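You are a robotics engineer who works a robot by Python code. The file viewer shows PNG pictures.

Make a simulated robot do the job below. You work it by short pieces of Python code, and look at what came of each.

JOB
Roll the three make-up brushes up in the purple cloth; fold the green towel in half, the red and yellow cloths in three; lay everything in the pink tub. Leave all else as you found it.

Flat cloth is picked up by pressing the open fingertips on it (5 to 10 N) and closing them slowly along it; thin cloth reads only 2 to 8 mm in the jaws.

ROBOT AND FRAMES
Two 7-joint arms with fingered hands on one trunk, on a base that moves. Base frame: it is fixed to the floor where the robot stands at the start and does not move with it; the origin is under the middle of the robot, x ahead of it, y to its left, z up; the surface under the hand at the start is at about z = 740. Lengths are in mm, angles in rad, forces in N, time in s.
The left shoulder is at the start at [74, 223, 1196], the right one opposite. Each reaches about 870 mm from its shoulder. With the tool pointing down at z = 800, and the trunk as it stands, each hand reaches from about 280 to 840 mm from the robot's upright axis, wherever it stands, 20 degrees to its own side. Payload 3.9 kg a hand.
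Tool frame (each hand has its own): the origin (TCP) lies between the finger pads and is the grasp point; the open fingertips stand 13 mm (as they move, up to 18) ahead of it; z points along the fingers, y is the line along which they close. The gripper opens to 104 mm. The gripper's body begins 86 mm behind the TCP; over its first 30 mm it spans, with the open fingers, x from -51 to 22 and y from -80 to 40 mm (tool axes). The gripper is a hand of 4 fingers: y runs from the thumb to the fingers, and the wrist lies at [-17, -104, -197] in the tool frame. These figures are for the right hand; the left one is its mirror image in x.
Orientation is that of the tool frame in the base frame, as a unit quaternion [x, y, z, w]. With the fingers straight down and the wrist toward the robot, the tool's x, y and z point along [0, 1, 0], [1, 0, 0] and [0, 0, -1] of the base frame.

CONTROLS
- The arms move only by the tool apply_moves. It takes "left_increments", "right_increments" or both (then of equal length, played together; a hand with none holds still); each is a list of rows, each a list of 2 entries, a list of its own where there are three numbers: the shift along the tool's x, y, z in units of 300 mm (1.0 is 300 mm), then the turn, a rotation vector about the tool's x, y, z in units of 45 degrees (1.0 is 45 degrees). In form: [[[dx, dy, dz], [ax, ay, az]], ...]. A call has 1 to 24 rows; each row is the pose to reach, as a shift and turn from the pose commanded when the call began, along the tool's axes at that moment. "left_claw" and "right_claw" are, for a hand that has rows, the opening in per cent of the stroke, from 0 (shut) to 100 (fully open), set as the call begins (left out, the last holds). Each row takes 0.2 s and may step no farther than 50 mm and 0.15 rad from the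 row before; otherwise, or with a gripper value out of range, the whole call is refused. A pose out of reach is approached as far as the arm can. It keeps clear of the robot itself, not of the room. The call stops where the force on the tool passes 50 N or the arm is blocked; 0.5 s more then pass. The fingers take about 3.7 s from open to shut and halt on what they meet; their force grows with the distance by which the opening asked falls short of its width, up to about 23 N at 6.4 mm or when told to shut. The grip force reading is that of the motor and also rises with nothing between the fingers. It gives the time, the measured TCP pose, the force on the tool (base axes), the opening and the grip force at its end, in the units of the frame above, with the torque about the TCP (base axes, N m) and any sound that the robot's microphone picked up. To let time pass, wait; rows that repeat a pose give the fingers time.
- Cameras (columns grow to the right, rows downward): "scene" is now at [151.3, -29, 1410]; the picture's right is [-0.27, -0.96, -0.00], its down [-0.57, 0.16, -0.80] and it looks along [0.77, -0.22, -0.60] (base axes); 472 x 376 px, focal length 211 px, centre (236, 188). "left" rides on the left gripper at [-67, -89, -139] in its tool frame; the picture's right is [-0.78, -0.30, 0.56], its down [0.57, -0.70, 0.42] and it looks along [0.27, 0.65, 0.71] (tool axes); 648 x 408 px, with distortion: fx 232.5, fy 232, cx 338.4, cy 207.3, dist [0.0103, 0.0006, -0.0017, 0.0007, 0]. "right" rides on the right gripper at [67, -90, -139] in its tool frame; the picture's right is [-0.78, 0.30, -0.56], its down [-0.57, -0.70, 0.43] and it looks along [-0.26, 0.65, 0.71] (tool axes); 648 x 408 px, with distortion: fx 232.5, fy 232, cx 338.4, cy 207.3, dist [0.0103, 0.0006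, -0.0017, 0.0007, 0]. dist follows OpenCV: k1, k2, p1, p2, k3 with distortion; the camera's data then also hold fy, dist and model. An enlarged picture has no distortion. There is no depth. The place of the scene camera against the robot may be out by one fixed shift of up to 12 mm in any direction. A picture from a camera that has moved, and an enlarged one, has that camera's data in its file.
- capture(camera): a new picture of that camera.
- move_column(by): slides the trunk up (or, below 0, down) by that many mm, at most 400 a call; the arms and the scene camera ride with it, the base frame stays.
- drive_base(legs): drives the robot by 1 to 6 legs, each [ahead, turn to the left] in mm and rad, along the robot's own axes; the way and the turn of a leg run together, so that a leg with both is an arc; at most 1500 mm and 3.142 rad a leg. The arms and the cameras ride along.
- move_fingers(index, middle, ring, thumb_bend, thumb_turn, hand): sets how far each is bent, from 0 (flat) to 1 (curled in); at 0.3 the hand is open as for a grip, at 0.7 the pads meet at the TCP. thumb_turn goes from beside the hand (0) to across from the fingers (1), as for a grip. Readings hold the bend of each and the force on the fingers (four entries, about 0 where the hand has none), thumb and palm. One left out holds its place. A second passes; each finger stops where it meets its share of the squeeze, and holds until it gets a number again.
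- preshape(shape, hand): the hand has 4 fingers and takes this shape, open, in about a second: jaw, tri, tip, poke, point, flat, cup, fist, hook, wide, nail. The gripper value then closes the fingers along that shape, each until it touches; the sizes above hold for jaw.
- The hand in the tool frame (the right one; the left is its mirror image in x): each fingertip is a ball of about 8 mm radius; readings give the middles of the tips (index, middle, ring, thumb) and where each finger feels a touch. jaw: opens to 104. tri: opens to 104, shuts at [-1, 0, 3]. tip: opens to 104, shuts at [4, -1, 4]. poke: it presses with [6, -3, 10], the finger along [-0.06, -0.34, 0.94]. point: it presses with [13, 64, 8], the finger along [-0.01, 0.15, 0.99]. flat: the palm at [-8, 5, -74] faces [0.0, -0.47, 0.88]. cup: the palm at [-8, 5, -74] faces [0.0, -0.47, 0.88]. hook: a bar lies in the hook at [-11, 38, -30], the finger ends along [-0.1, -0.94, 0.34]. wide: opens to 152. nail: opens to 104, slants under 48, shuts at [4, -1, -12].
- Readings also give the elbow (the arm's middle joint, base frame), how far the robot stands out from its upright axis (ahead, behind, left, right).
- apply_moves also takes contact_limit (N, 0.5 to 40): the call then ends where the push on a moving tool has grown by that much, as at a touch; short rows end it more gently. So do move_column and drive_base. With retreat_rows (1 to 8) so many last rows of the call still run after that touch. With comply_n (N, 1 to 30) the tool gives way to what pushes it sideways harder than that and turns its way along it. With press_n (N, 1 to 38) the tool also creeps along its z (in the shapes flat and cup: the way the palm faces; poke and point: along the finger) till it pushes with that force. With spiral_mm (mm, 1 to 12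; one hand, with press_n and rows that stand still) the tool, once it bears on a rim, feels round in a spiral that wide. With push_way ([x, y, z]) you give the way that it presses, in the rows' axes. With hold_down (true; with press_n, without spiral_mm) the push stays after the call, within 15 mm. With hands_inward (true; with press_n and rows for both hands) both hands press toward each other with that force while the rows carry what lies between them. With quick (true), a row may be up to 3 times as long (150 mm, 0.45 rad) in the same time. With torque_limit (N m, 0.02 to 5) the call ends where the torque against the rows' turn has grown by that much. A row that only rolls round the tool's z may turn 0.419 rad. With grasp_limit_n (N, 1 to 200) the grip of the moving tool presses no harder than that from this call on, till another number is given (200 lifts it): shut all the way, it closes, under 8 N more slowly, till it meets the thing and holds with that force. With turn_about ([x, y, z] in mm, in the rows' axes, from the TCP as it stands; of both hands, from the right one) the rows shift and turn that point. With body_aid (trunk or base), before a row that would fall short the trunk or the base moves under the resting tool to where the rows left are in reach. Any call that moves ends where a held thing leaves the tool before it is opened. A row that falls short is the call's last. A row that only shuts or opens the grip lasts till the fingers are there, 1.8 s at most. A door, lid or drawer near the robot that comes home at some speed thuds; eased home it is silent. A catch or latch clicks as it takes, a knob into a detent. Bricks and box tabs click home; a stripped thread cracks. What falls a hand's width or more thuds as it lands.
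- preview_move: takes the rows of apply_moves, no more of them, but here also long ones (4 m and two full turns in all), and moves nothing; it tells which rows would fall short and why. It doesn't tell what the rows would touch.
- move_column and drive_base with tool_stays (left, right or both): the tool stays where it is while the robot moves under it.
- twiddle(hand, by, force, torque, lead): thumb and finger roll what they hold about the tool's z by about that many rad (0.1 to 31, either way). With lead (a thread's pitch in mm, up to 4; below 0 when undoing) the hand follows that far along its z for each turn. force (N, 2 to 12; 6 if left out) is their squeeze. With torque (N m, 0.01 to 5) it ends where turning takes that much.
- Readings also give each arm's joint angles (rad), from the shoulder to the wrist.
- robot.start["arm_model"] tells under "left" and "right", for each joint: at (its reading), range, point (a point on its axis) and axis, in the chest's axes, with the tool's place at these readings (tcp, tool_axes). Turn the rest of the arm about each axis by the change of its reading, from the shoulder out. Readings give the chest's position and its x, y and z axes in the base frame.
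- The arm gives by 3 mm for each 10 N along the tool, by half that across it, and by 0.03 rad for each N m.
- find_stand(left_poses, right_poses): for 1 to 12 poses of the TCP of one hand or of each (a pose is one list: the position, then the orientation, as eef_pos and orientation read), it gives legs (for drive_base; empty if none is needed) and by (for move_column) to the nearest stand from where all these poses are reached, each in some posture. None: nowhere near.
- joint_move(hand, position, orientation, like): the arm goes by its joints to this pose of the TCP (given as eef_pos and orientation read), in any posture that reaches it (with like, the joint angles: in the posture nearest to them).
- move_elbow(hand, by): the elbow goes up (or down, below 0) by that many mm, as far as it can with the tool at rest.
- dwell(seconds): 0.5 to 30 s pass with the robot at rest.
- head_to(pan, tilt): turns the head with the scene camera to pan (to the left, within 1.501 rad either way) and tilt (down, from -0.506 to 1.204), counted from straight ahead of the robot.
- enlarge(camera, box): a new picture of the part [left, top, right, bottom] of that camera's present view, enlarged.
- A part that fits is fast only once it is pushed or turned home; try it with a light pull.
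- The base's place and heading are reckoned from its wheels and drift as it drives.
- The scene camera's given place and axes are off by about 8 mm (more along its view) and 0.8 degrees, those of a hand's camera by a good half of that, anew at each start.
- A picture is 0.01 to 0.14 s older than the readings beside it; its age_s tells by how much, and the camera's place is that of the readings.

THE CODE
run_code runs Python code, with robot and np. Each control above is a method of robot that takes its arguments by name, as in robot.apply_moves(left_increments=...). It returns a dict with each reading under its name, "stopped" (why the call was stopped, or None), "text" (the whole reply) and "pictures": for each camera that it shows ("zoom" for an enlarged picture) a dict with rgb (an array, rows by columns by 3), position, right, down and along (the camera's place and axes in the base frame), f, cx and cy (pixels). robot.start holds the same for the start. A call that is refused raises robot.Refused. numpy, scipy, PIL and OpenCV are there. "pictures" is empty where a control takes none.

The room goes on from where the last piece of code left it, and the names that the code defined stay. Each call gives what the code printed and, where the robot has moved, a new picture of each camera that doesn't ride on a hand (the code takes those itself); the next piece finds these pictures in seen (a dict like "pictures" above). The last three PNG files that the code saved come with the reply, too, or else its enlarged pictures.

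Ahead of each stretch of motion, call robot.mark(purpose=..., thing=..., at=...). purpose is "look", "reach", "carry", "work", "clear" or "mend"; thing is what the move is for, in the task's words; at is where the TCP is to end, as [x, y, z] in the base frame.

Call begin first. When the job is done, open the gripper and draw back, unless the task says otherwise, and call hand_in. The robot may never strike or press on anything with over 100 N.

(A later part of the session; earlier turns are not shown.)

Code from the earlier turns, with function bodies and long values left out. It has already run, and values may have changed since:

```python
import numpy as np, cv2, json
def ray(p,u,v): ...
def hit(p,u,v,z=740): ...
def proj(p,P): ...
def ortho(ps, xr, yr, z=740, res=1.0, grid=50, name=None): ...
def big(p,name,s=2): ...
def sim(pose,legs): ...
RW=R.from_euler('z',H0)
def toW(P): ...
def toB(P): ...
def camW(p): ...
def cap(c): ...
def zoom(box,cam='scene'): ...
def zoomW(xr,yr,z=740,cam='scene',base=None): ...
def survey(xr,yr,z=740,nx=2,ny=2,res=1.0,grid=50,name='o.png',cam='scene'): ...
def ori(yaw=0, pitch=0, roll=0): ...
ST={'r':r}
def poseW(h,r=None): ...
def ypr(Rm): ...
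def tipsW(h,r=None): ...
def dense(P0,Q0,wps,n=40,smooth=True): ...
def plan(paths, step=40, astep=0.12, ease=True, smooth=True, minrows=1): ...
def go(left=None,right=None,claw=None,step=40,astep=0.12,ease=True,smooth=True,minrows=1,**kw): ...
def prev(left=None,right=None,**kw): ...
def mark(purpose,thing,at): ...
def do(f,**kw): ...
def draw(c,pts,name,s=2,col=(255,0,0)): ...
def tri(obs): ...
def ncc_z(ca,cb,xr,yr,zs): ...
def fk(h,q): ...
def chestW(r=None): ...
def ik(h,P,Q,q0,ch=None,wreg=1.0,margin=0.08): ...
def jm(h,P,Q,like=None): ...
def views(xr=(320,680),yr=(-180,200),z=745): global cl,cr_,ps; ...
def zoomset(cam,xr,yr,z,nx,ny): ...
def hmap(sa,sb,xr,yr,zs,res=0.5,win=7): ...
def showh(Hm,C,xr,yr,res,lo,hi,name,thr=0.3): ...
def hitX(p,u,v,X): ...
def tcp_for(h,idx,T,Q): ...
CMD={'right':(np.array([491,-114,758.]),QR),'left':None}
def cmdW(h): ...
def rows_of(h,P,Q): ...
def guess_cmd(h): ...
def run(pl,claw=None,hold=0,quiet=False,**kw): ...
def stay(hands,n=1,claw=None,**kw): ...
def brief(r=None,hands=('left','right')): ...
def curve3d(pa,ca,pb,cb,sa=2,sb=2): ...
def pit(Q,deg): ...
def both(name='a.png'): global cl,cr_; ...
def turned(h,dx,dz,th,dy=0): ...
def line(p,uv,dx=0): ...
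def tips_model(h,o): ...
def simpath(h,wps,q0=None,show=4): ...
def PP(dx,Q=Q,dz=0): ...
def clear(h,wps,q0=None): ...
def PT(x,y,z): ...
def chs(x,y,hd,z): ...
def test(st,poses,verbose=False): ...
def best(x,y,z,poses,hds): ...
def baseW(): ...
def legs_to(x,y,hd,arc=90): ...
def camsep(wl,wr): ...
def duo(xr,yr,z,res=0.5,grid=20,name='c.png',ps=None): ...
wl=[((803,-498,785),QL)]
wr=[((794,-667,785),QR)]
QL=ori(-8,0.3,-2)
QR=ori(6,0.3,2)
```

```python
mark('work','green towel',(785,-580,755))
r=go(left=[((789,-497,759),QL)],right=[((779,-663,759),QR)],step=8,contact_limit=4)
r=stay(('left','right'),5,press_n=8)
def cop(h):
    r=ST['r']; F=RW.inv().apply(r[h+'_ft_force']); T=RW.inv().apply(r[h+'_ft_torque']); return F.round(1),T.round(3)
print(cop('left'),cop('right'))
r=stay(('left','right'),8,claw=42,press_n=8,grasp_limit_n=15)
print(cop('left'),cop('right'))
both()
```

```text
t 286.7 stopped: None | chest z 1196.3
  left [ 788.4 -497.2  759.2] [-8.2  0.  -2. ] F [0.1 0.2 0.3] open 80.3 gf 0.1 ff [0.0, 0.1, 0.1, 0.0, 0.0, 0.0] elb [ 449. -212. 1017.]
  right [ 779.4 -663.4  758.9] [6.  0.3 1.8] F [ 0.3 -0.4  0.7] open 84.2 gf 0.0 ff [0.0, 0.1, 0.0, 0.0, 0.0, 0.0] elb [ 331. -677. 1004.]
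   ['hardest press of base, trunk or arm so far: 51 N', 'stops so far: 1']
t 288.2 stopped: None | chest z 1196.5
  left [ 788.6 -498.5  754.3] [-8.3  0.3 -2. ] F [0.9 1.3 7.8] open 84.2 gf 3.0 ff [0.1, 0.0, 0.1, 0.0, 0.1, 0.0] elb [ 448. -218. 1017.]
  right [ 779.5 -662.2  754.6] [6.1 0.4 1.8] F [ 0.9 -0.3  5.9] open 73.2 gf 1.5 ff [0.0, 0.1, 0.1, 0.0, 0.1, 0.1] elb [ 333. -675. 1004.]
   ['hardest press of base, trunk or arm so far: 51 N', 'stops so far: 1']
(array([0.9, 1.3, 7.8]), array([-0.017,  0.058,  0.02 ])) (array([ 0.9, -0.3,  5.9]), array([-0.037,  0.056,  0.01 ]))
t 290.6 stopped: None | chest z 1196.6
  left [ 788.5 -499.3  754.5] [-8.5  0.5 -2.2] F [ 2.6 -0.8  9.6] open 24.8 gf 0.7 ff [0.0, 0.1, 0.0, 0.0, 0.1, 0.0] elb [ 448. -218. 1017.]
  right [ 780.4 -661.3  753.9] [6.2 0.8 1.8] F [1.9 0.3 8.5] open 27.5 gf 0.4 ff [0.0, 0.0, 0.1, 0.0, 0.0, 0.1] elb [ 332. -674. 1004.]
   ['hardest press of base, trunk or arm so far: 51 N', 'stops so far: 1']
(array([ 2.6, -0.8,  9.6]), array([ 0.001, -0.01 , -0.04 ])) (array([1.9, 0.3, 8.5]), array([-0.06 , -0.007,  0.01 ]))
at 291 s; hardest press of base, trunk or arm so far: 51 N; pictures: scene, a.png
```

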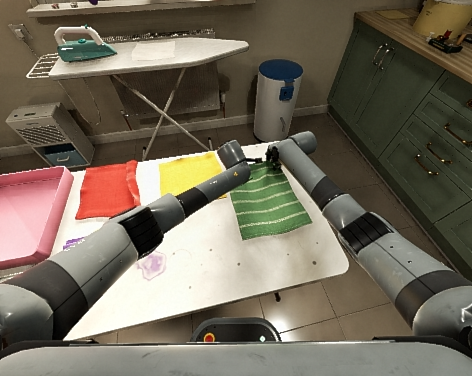

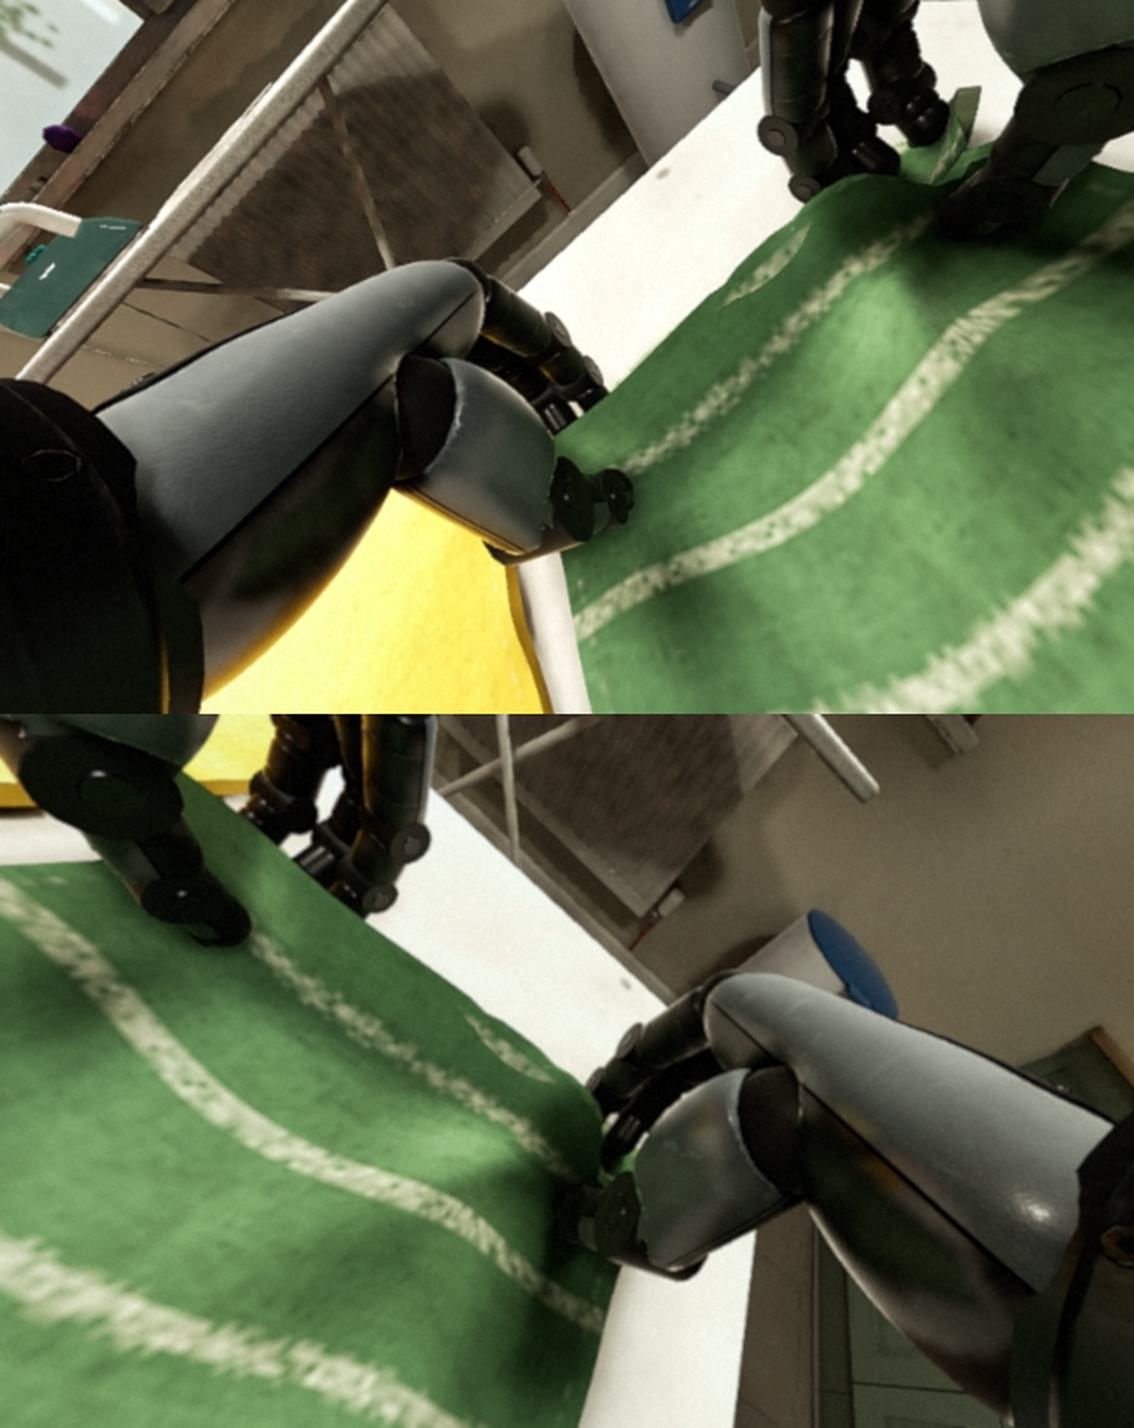

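```python
r=stay(('left','right'),6,claw=0,press_n=7,grasp_limit_n=18)
PL,_=poseW('left'); PR,_=poseW('right')
r=go(left=[((783,-497,790),QL)],right=[((775,-663,790),QR)],step=10)
both()
```

```text
t 292.5 stopped: None | chest z 1196.5
  left [ 787.7 -499.7  753.9] [-8.5  0.5 -2.2] F [-0.1 -0.2  8.8] open 8.4 gf 17.8 ff [0.0, 0.0, 0.1, 0.1, 0.0, 0.1] elb [ 447. -218. 1017.]
  right [ 779.2 -661.3  754.7] [6.2 0.6 1.8] F [-0.7  0.5  7.8] open 11.1 gf 17.9 ff [0.0, 0.1, 0.0, 0.0, 0.0, 0.0] elb [ 332. -674. 1004.]
   ['hardest press of base, trunk or arm so far: 51 N', 'stops so far: 1']
t 294.0 stopped: None | chest z 1196.4
  left [ 783.  -498.   787.3] [-7.6  0.  -1.8] F [ 0.1 -4.6 -0.6] open 6.5 gf 17.9 ff [0.1, 0.1, 0.1, 0.0, 0.0, 0.0] elb [ 450. -202. 1016.]
  right [ 774.8 -662.1  786.6] [ 5.9 -0.   2.4] F [0.8 4.6 0.3] open 5.7 gf 18.4 ff [0.1, 0.1, 0.1, 0.1, 0.1, 0.0] elb [ 324. -687. 1002.]
   ['hardest press of base, trunk or arm so far: 51 N', 'stops so far: 1']
at 294 s; hardest press of base, trunk or arm so far: 51 N; pictures: scene, a.png
```

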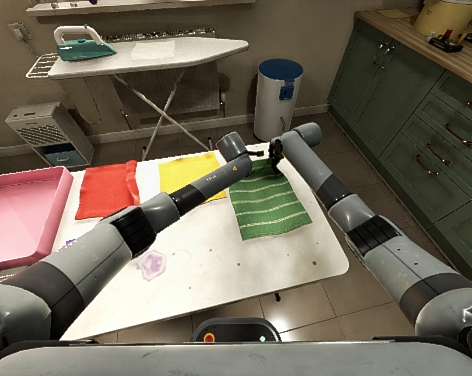

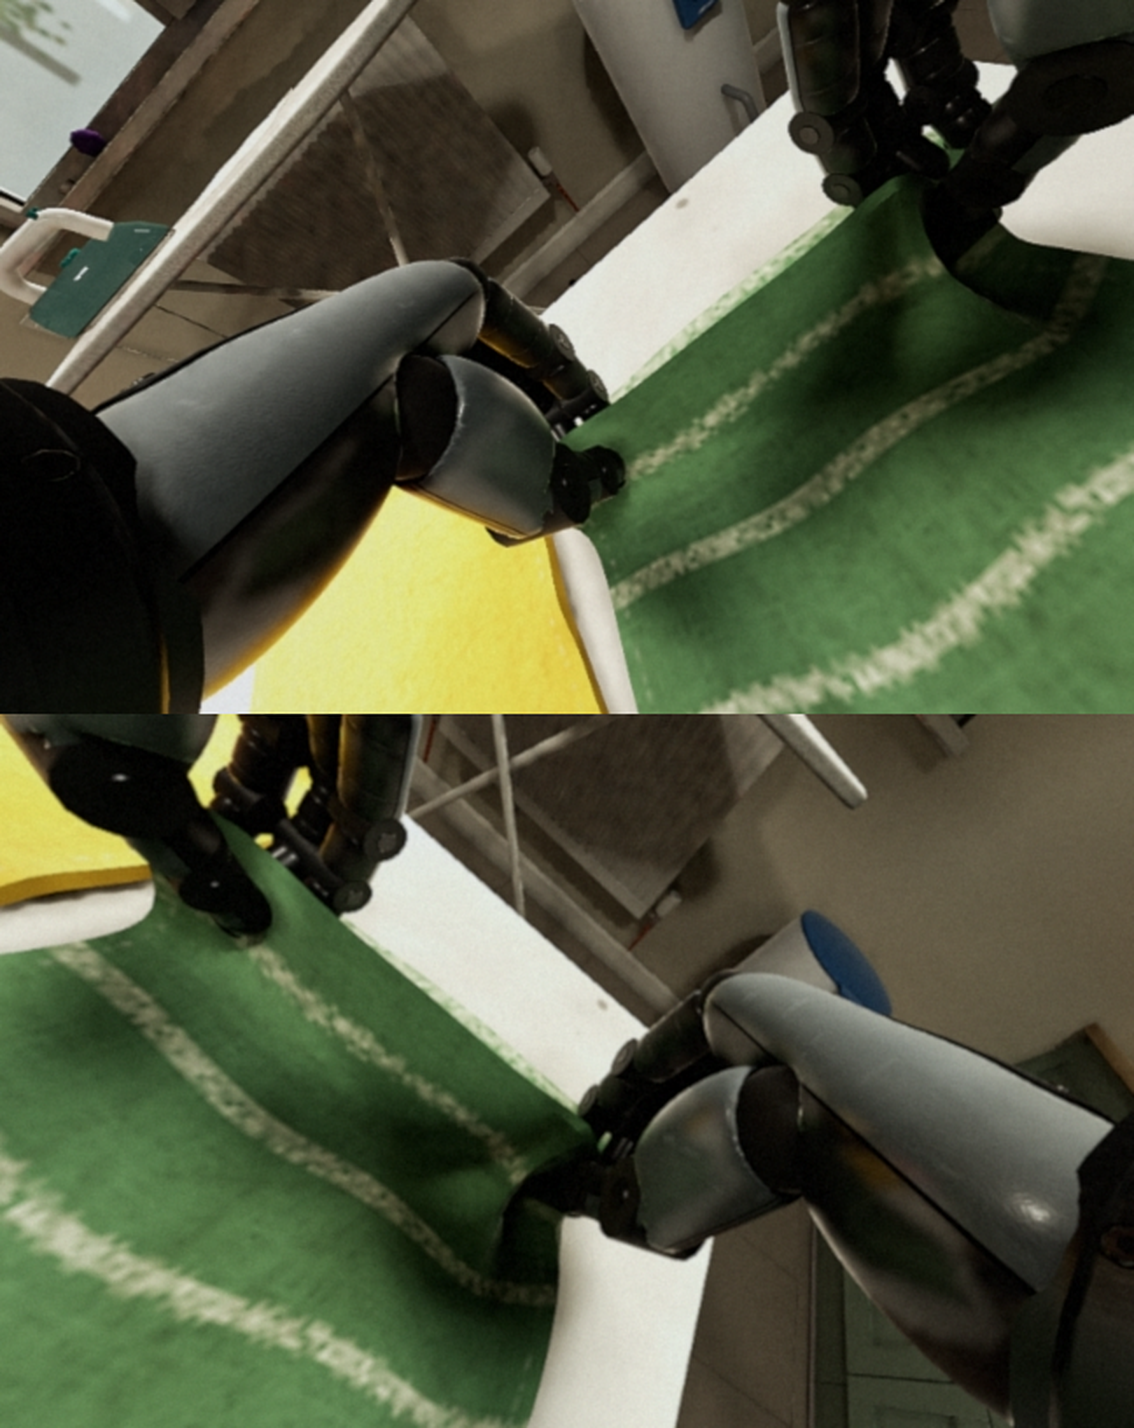

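```python
survey((440,880),(-760,-400),744,nx=1,ny=2,res=0.55,grid=20)
z1=zoom((440,0,648,200),'left'); z2=zoom((20,20,260,200),'right'); big(z1,'b.png',2); big(z2,'c.png',2)
```

```text
at 294 s; hardest press of base, trunk or arm so far: 51 N; pictures: o.png, b.png, c.png
```

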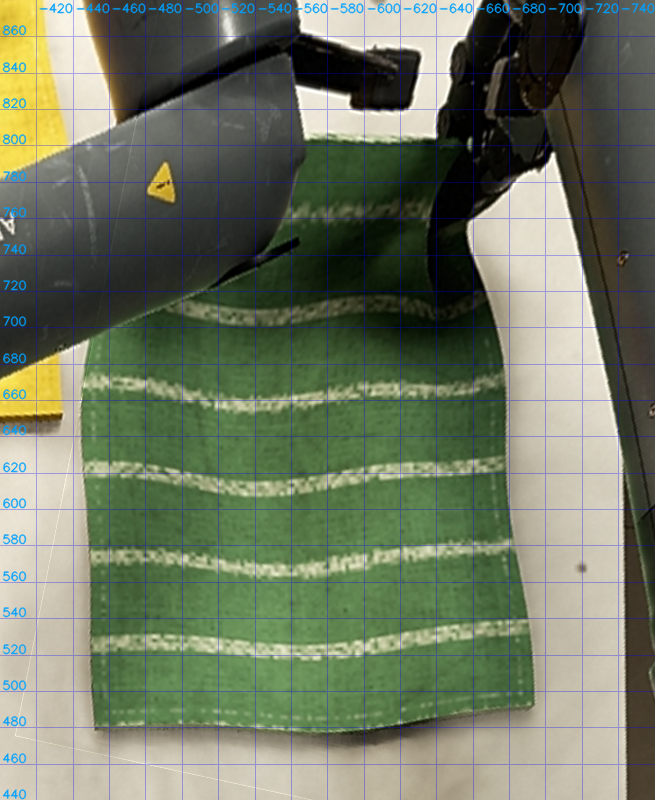

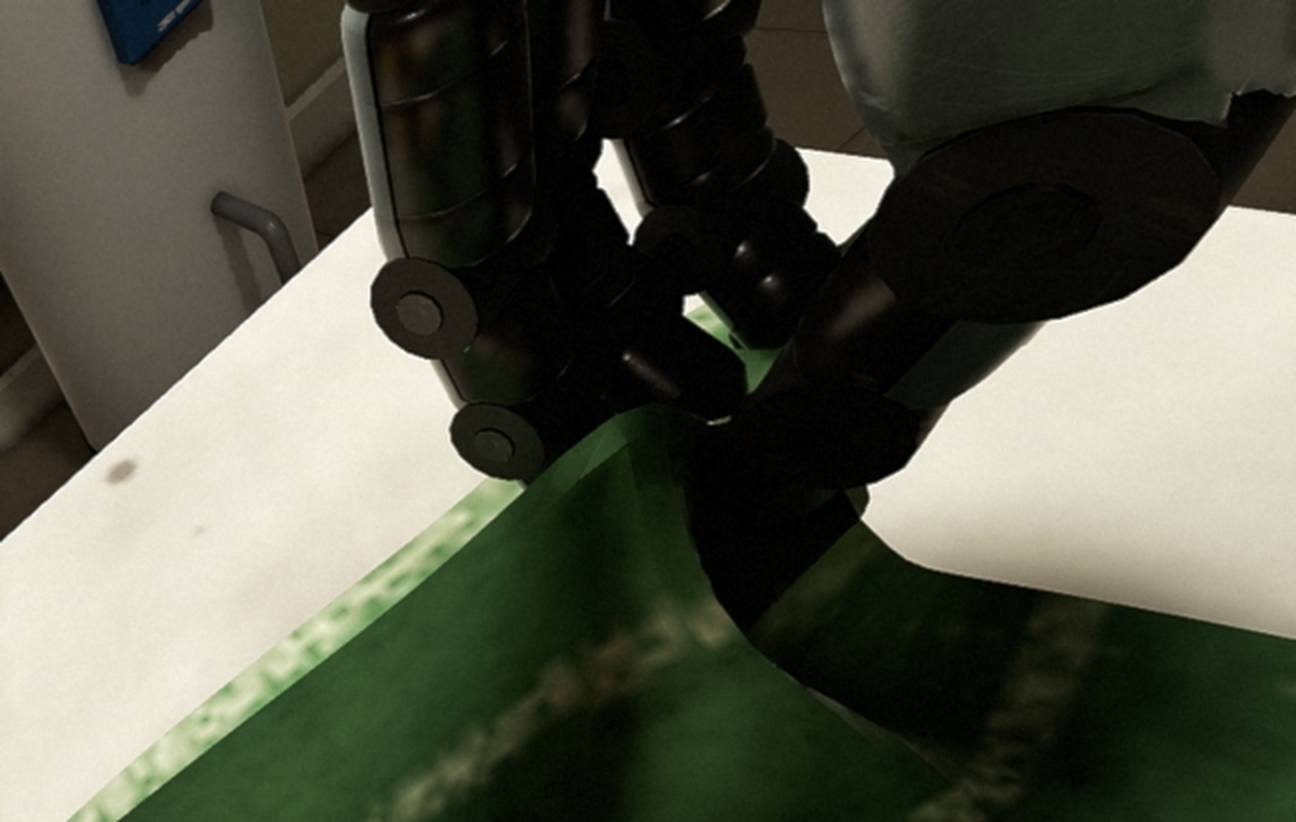

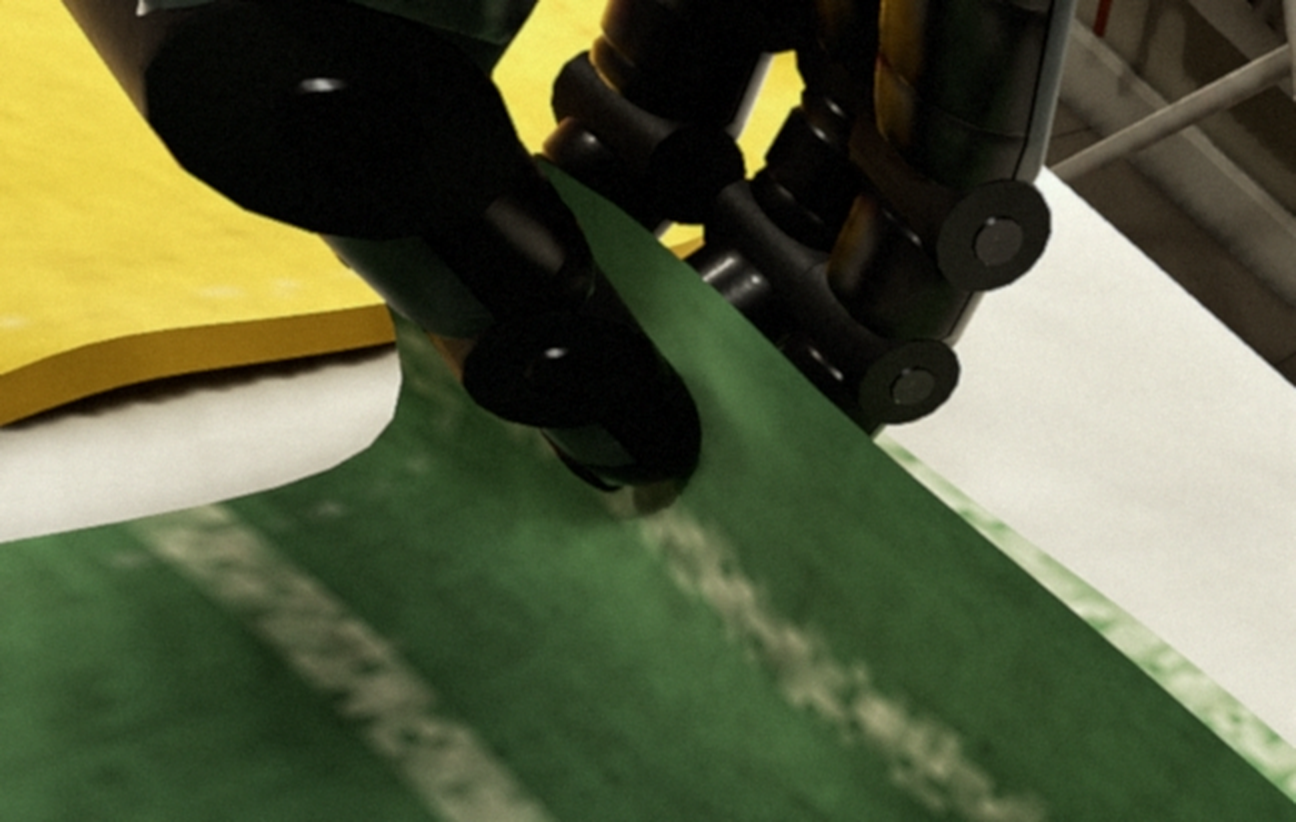

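```python
CMD['left']=CMD['right']=None
arc=[(755,825),(700,845),(635,830),(592,795)]
wl=[((x+2,-497+ (783-x)*0.015,z),QL) for x,z in arc]
wr=[((x+ (-4 if x>700 else 4),-658+(783-x)*0.015,z),QR) for x,z in arc]
clear('left',wl); clear('right',wr); camsep(wl,wr)
mark('work','green towel',(595,-575,795))
r=go(left=wl,right=wr,step=22)
duo((450,720),(-740,-410),746,res=0.55); both()
```

```text
left lowest wrist [ 493. -456.  990.] last wrist [ 493. -456.  990.] max err 0.0 q [ 0.47  0.3  -1.07  1.74 -0.07 -1.44  1.31] elb [ 380. -130.  951.]
right lowest wrist [ 494. -690.  990.] last wrist [ 494. -690.  990.] max err 0.0 q [ 0.08  0.52 -0.38  1.93  0.41 -1.12  0.24] elb [ 149. -723.  943.]
camsep min 60.0 end 60.0
t 297.1 stopped: None | chest z 1196.7
  left [ 594.2 -493.3  794.8] [-8.   0.1 -1.9] F [ 0.6 -5.1  0.1] open 6.2 gf 18.5 ff [0.0, 0.0, 0.1, 0.0, 0.0, 0.0] elb [ 379. -130.  951.]
  right [ 595.6 -655.4  795.3] [6.2 0.4 2.1] F [-0.2  5.5  0.5] open 5.7 gf 17.4 ff [0.1, 0.0, 0.1, 0.0, 0.1, 0.0] elb [ 148. -724.  944.]
   ['hardest press of base, trunk or arm so far: 51 N', 'stops so far: 1']
at 297 s; hardest press of base, trunk or arm so far: 51 N; pictures: scene, c.png, a.png
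```

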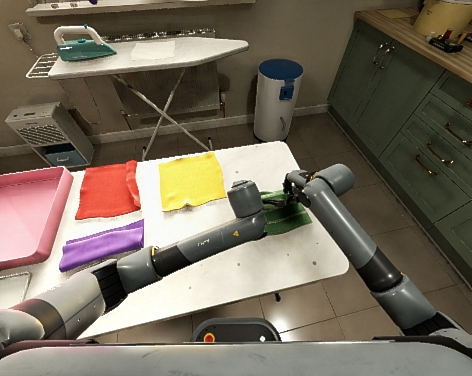

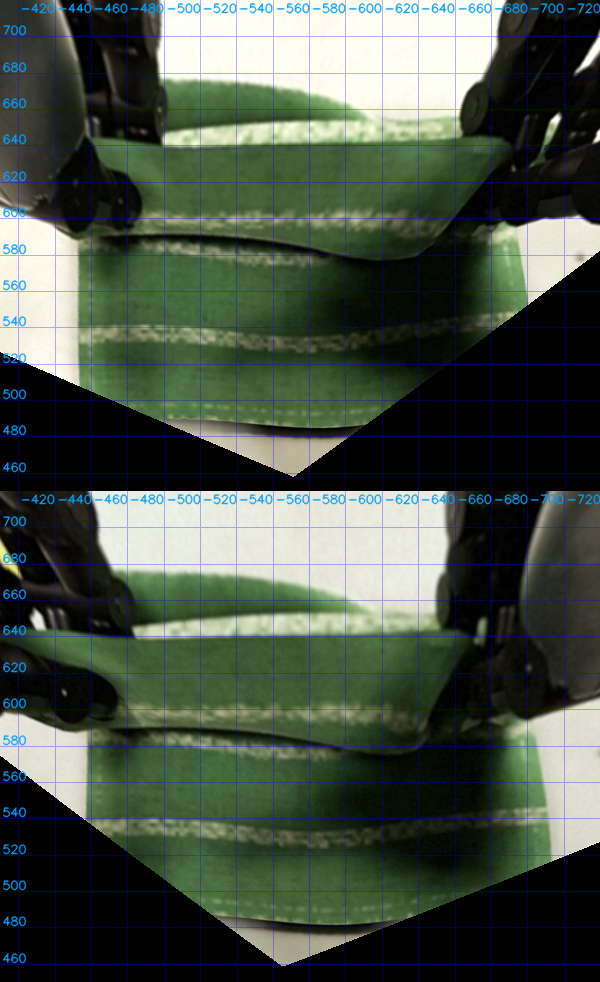

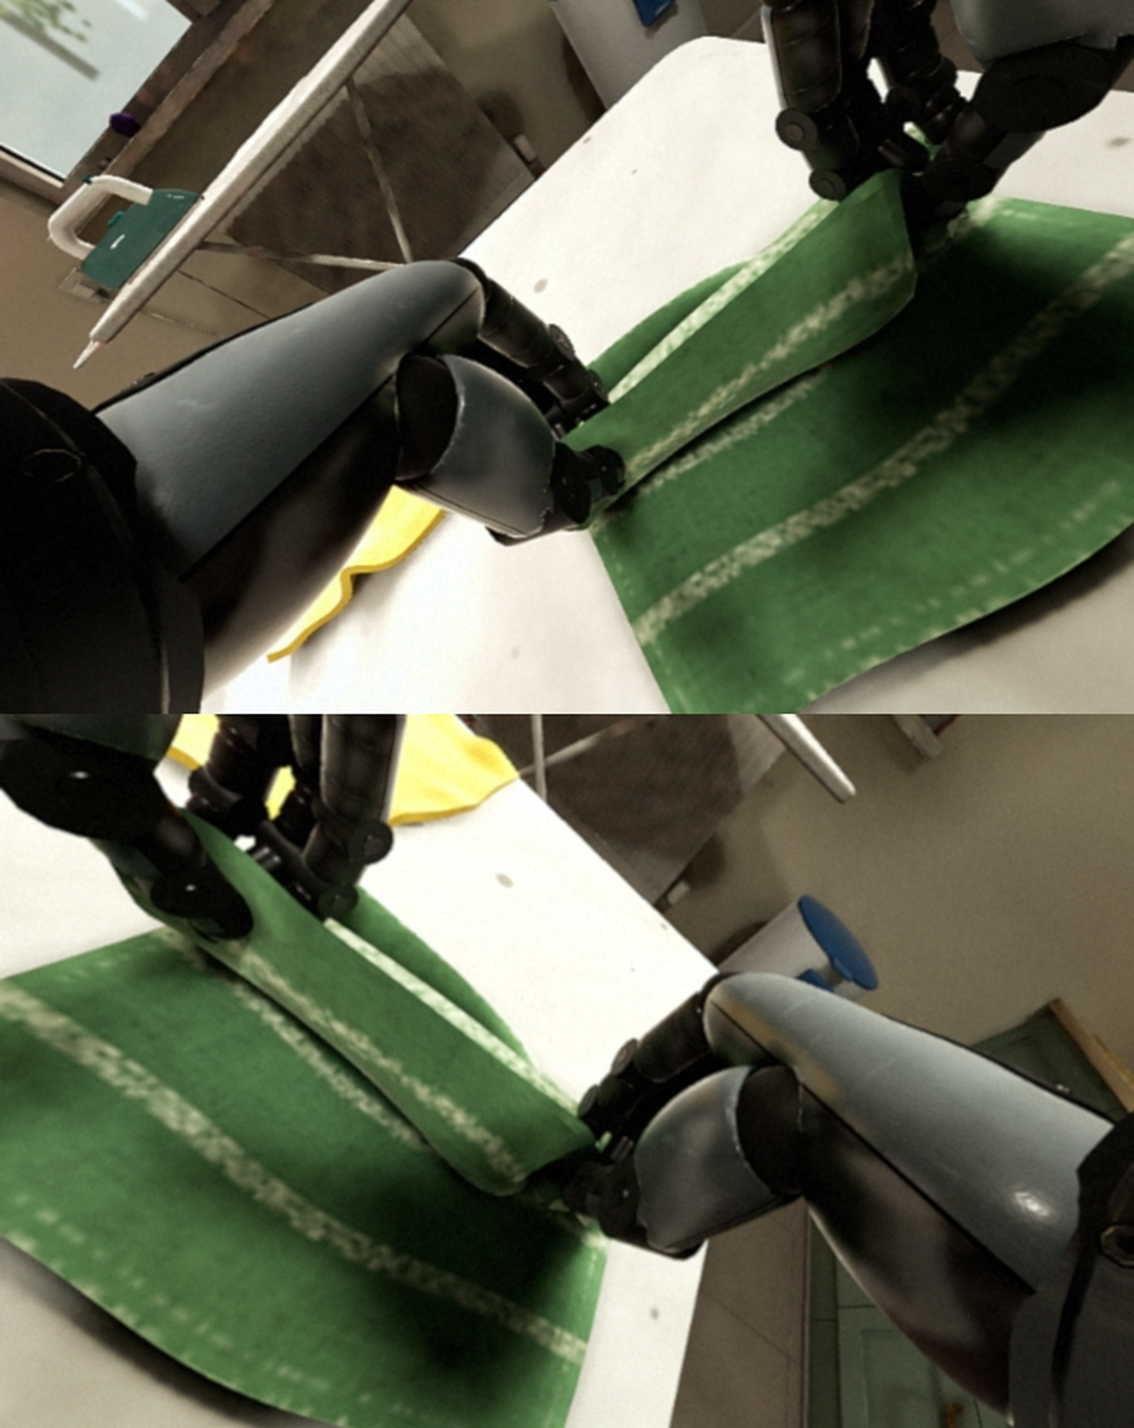

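```python
wl=[((580,-494,766),QL)]; wr=[((586,-654,766),QR)]
r=go(left=wl,right=wr,step=10)
r=stay(('left','right'),12,claw=90)
duo((450,720),(-740,-410),748,res=0.55); both()
```

```text
t 298.7 stopped: None | chest z 1196.7
  left [ 580.8 -492.4  766.2] [-8.  0. -2.] F [ 0.6 -4.   1.1] open 5.8 gf 17.7 ff [0.0, 0.0, 0.0, 0.1, 0.0, 0.0] elb [ 371. -126.  946.]
  right [ 586.5 -653.9  767.1] [6.1 0.4 2. ] F [0.1 4.4 2.4] open 5.7 gf 17.8 ff [0.0, 0.0, 0.0, 0.0, 0.0, 0.0] elb [ 136. -718.  940.]
   ['hardest press of base, trunk or arm so far: 51 N', 'stops so far: 1']
t 302.7 stopped: None | chest z 1196.6
  left [ 580.7 -492.9  766.4] [-7.9 -0.  -1.7] F [0.3 0.5 0.4] open 89.4 gf 0.1 ff [0.0, 0.0, 0.0, 0.1, 0.0, 0.0] elb [ 371. -127.  946.]
  right [ 586.7 -653.5  767.7] [6.1 0.3 1.9] F [ 0.4 -0.2  1.1] open 89.9 gf 0.1 ff [0.1, 0.1, 0.0, 0.0, 0.0, 0.0] elb [ 136. -718.  940.]
   ['hardest press of base, trunk or arm so far: 51 N', 'stops so far: 1']
at 303 s; hardest press of base, trunk or arm so far: 51 N; pictures: scene, c.png, a.png
```

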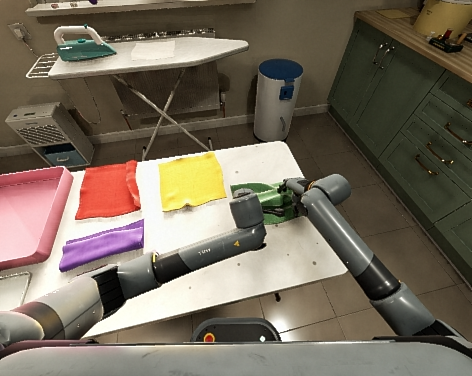

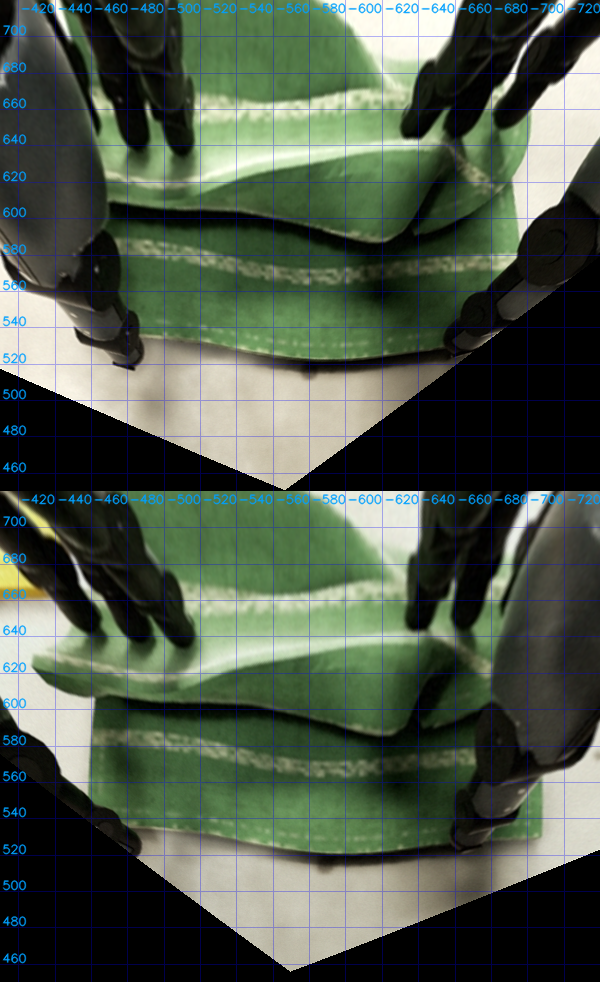

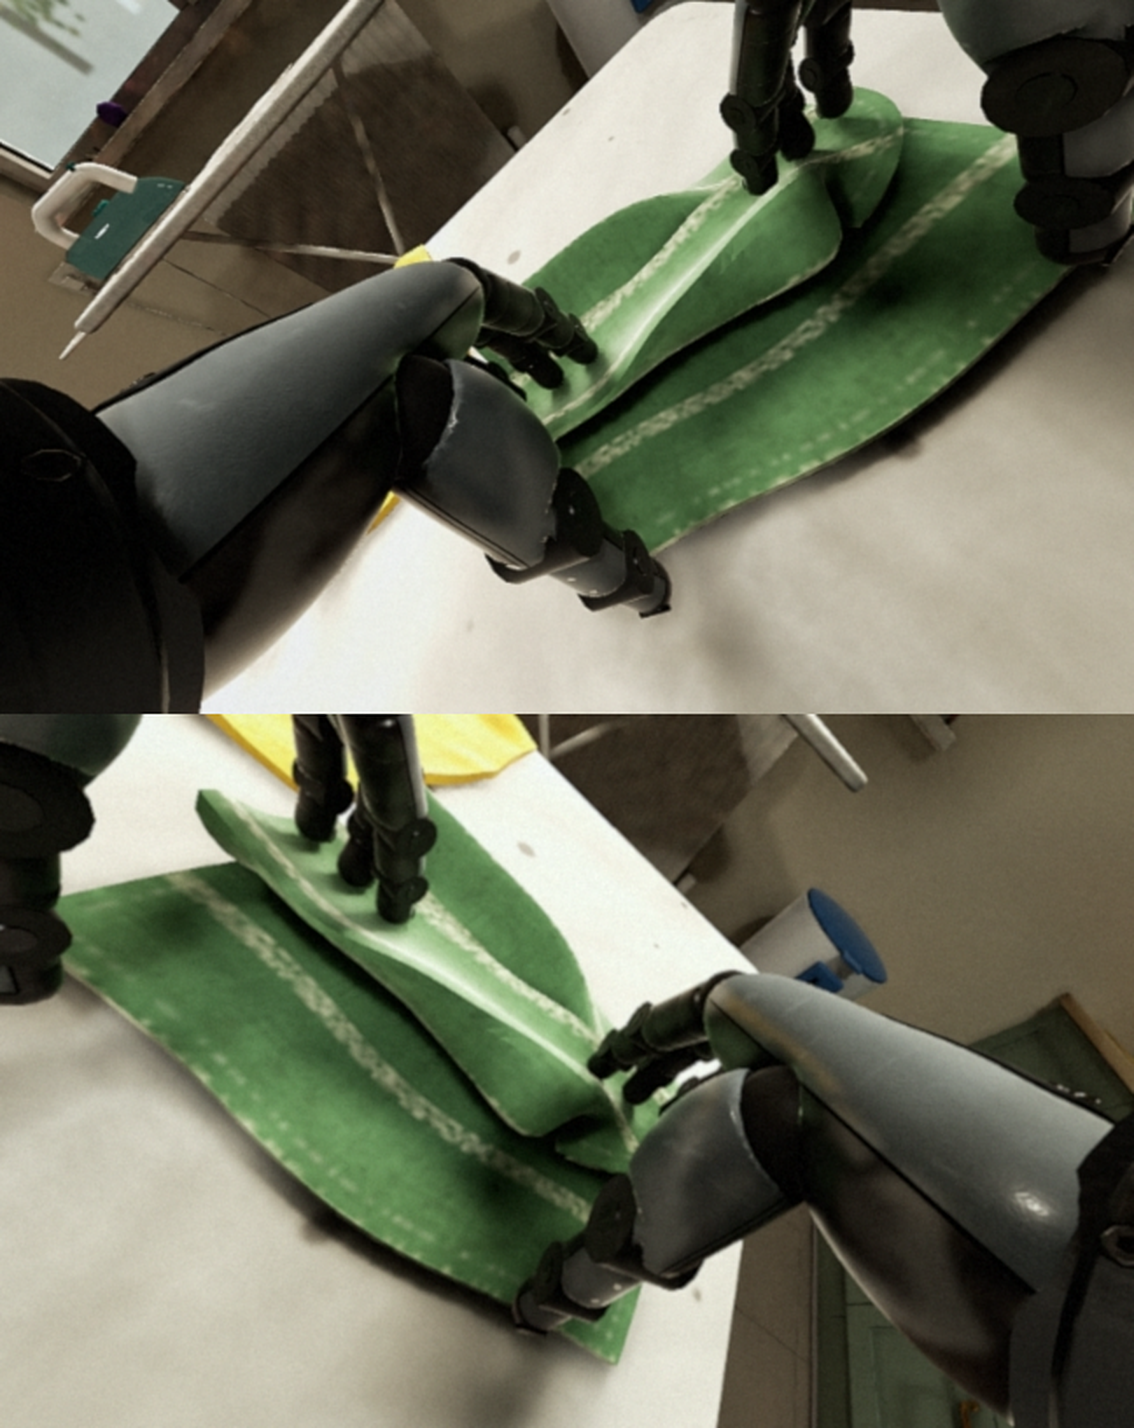

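```python
CMD['left']=CMD['right']=None
mark('mend','green towel',(700,-572,812))
wl=[((583,-493,790),QL),((640,-491,810),QL),((705,-490,812),QL)]
wr=[((588,-654,790),QR),((640,-654,810),QR),((700,-655,812),QR)]
r=go(left=wl,right=wr,step=25,claw=64)
duo((560,800),(-740,-400),748,res=0.45); both(); survey((480,800),(-760,-400),748,nx=1,ny=1,res=0.5,grid=20);
```

```text
t 304.8 stopped: None | chest z 1196.6
  left [ 704.9 -488.9  811.5] [-7.9  0.5 -1.8] F [0.6 0.2 0. ] open 64.2 gf 0.1 ff [0.1, 0.0, 0.0, 0.0, 0.0, 0.0] elb [ 426. -153.  984.]
  right [ 699.5 -658.   811.2] [5.7 0.3 2.1] F [ 0.3 -0.3  0.5] open 65.0 gf 0.1 ff [0.1, 0.0, 0.1, 0.0, 0.0, 0.1] elb [ 250. -713.  965.]
   ['hardest press of base, trunk or arm so far: 51 N', 'stops so far: 1']
at 305 s; hardest press of base, trunk or arm so far: 51 N; pictures: scene, c.png, a.png, o.png
```

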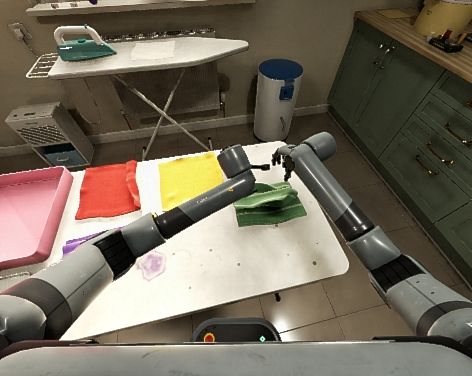

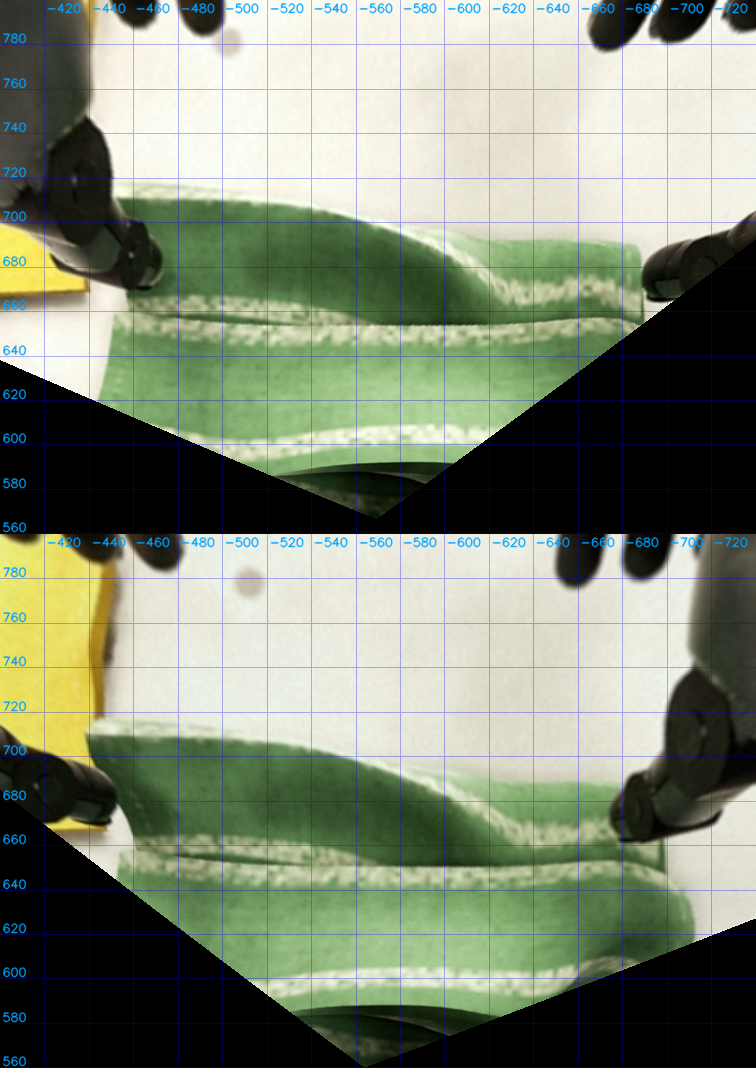

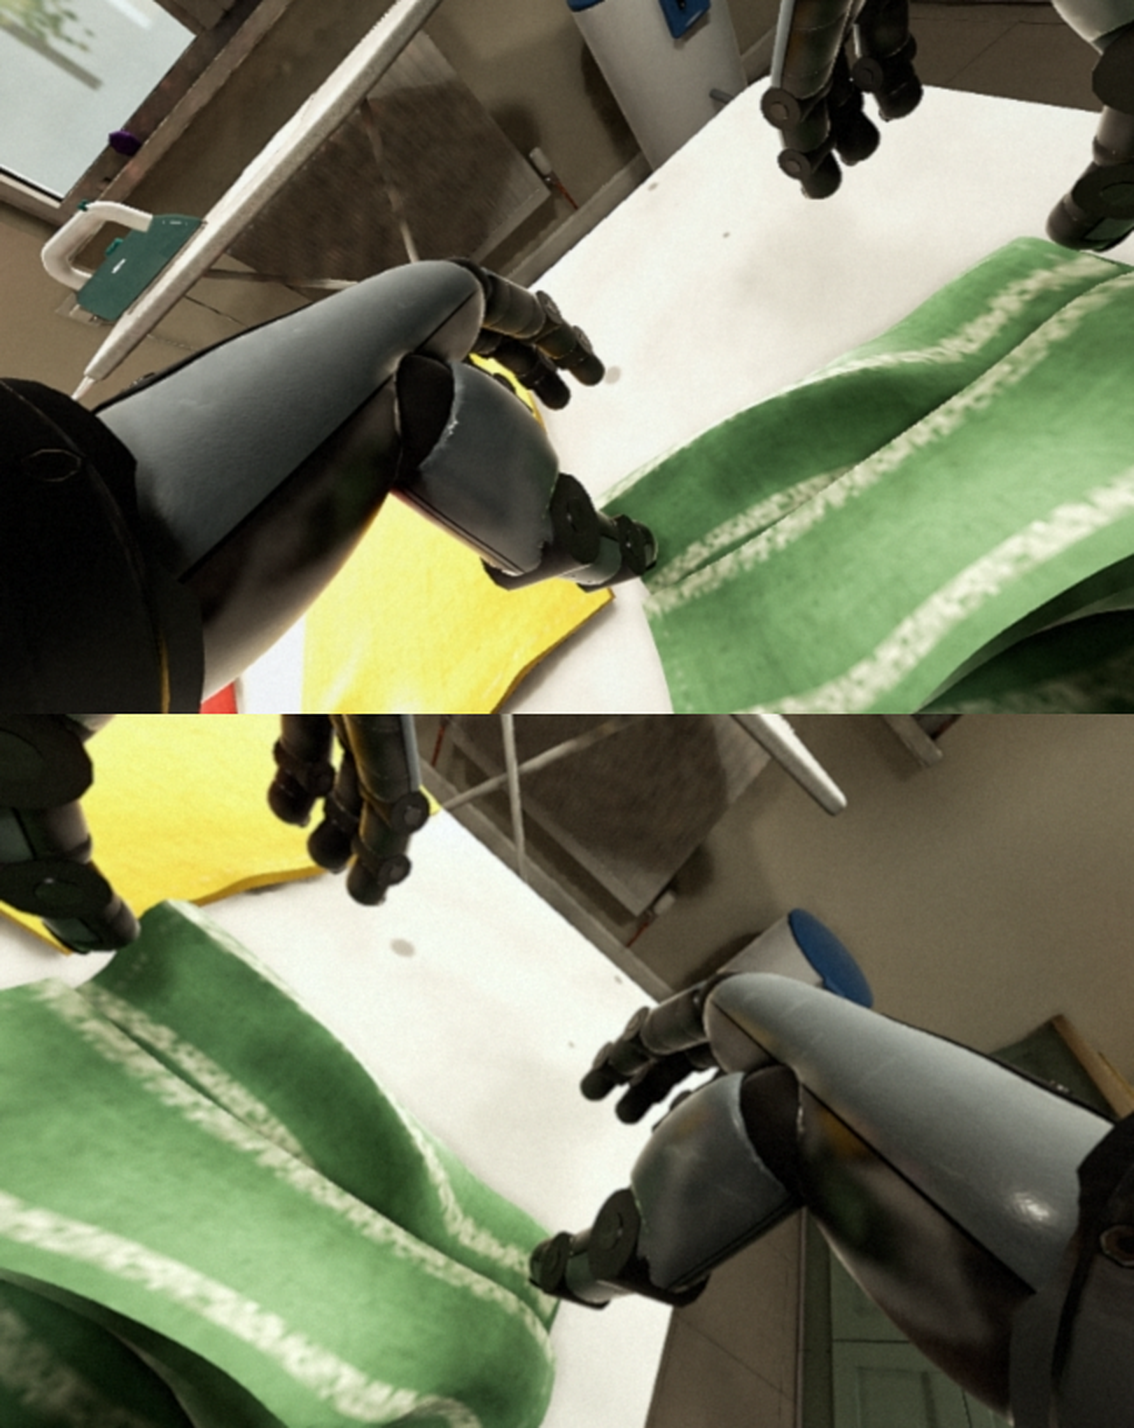

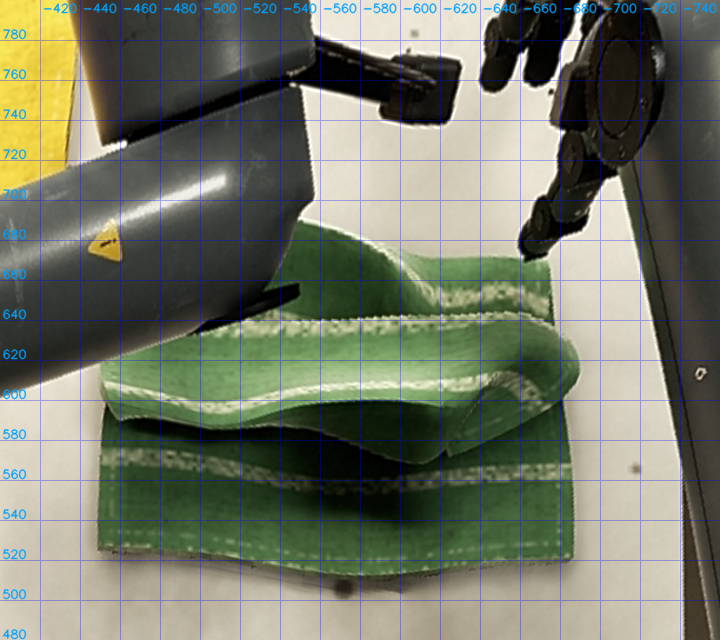

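```python
QL=ori(-8,-3,-2); QR=ori(6,-3.5,2)
wl=[((703,-494,775),QL),((703,-494,760),QL)]
wr=[((698,-655,775),QR),((697,-655,760),QR)]
camsep(wl,wr)
r=go(left=wl,right=wr,step=12,claw=50,contact_limit=3)
print(np.round(tipsW('left')).tolist(),np.round(tipsW('right')).tolist())
z1=zoom((400,20,648,260),'left'); big(z1,'b.png',2); both()
```

```text
camsep min 58.0 end 58.0
t 307.4 stopped: None | chest z 1196.6
  left [ 703.2 -494.3  760. ] [-8.5 -2.7 -2.4] F [0.3 0.7 0. ] open 49.9 gf 0.1 ff [0.0, 0.0, 0.1, 0.0, 0.0, 0.0] elb [ 419. -167.  979.]
  right [ 696.9 -655.5  759.1] [ 5.8 -3.7  2. ] F [ 0.3 -0.4  0.8] open 49.8 gf 0.0 ff [0.0, 0.1, 0.1, 0.0, 0.0, 0.0] elb [ 258. -702.  964.]
   ['hardest press of base, trunk or arm so far: 51 N', 'stops so far: 1']
[[733.0, -509.0, 754.0], [737.0, -489.0, 755.0], [742.0, -467.0, 756.0], [670.0, -489.0, 758.0]] [[727.0, -643.0, 754.0], [731.0, -662.0, 753.0], [733.0, -683.0, 755.0], [663.0, -659.0, 758.0]]
at 307 s; hardest press of base, trunk or arm so far: 51 N; pictures: scene, b.png, a.png
```

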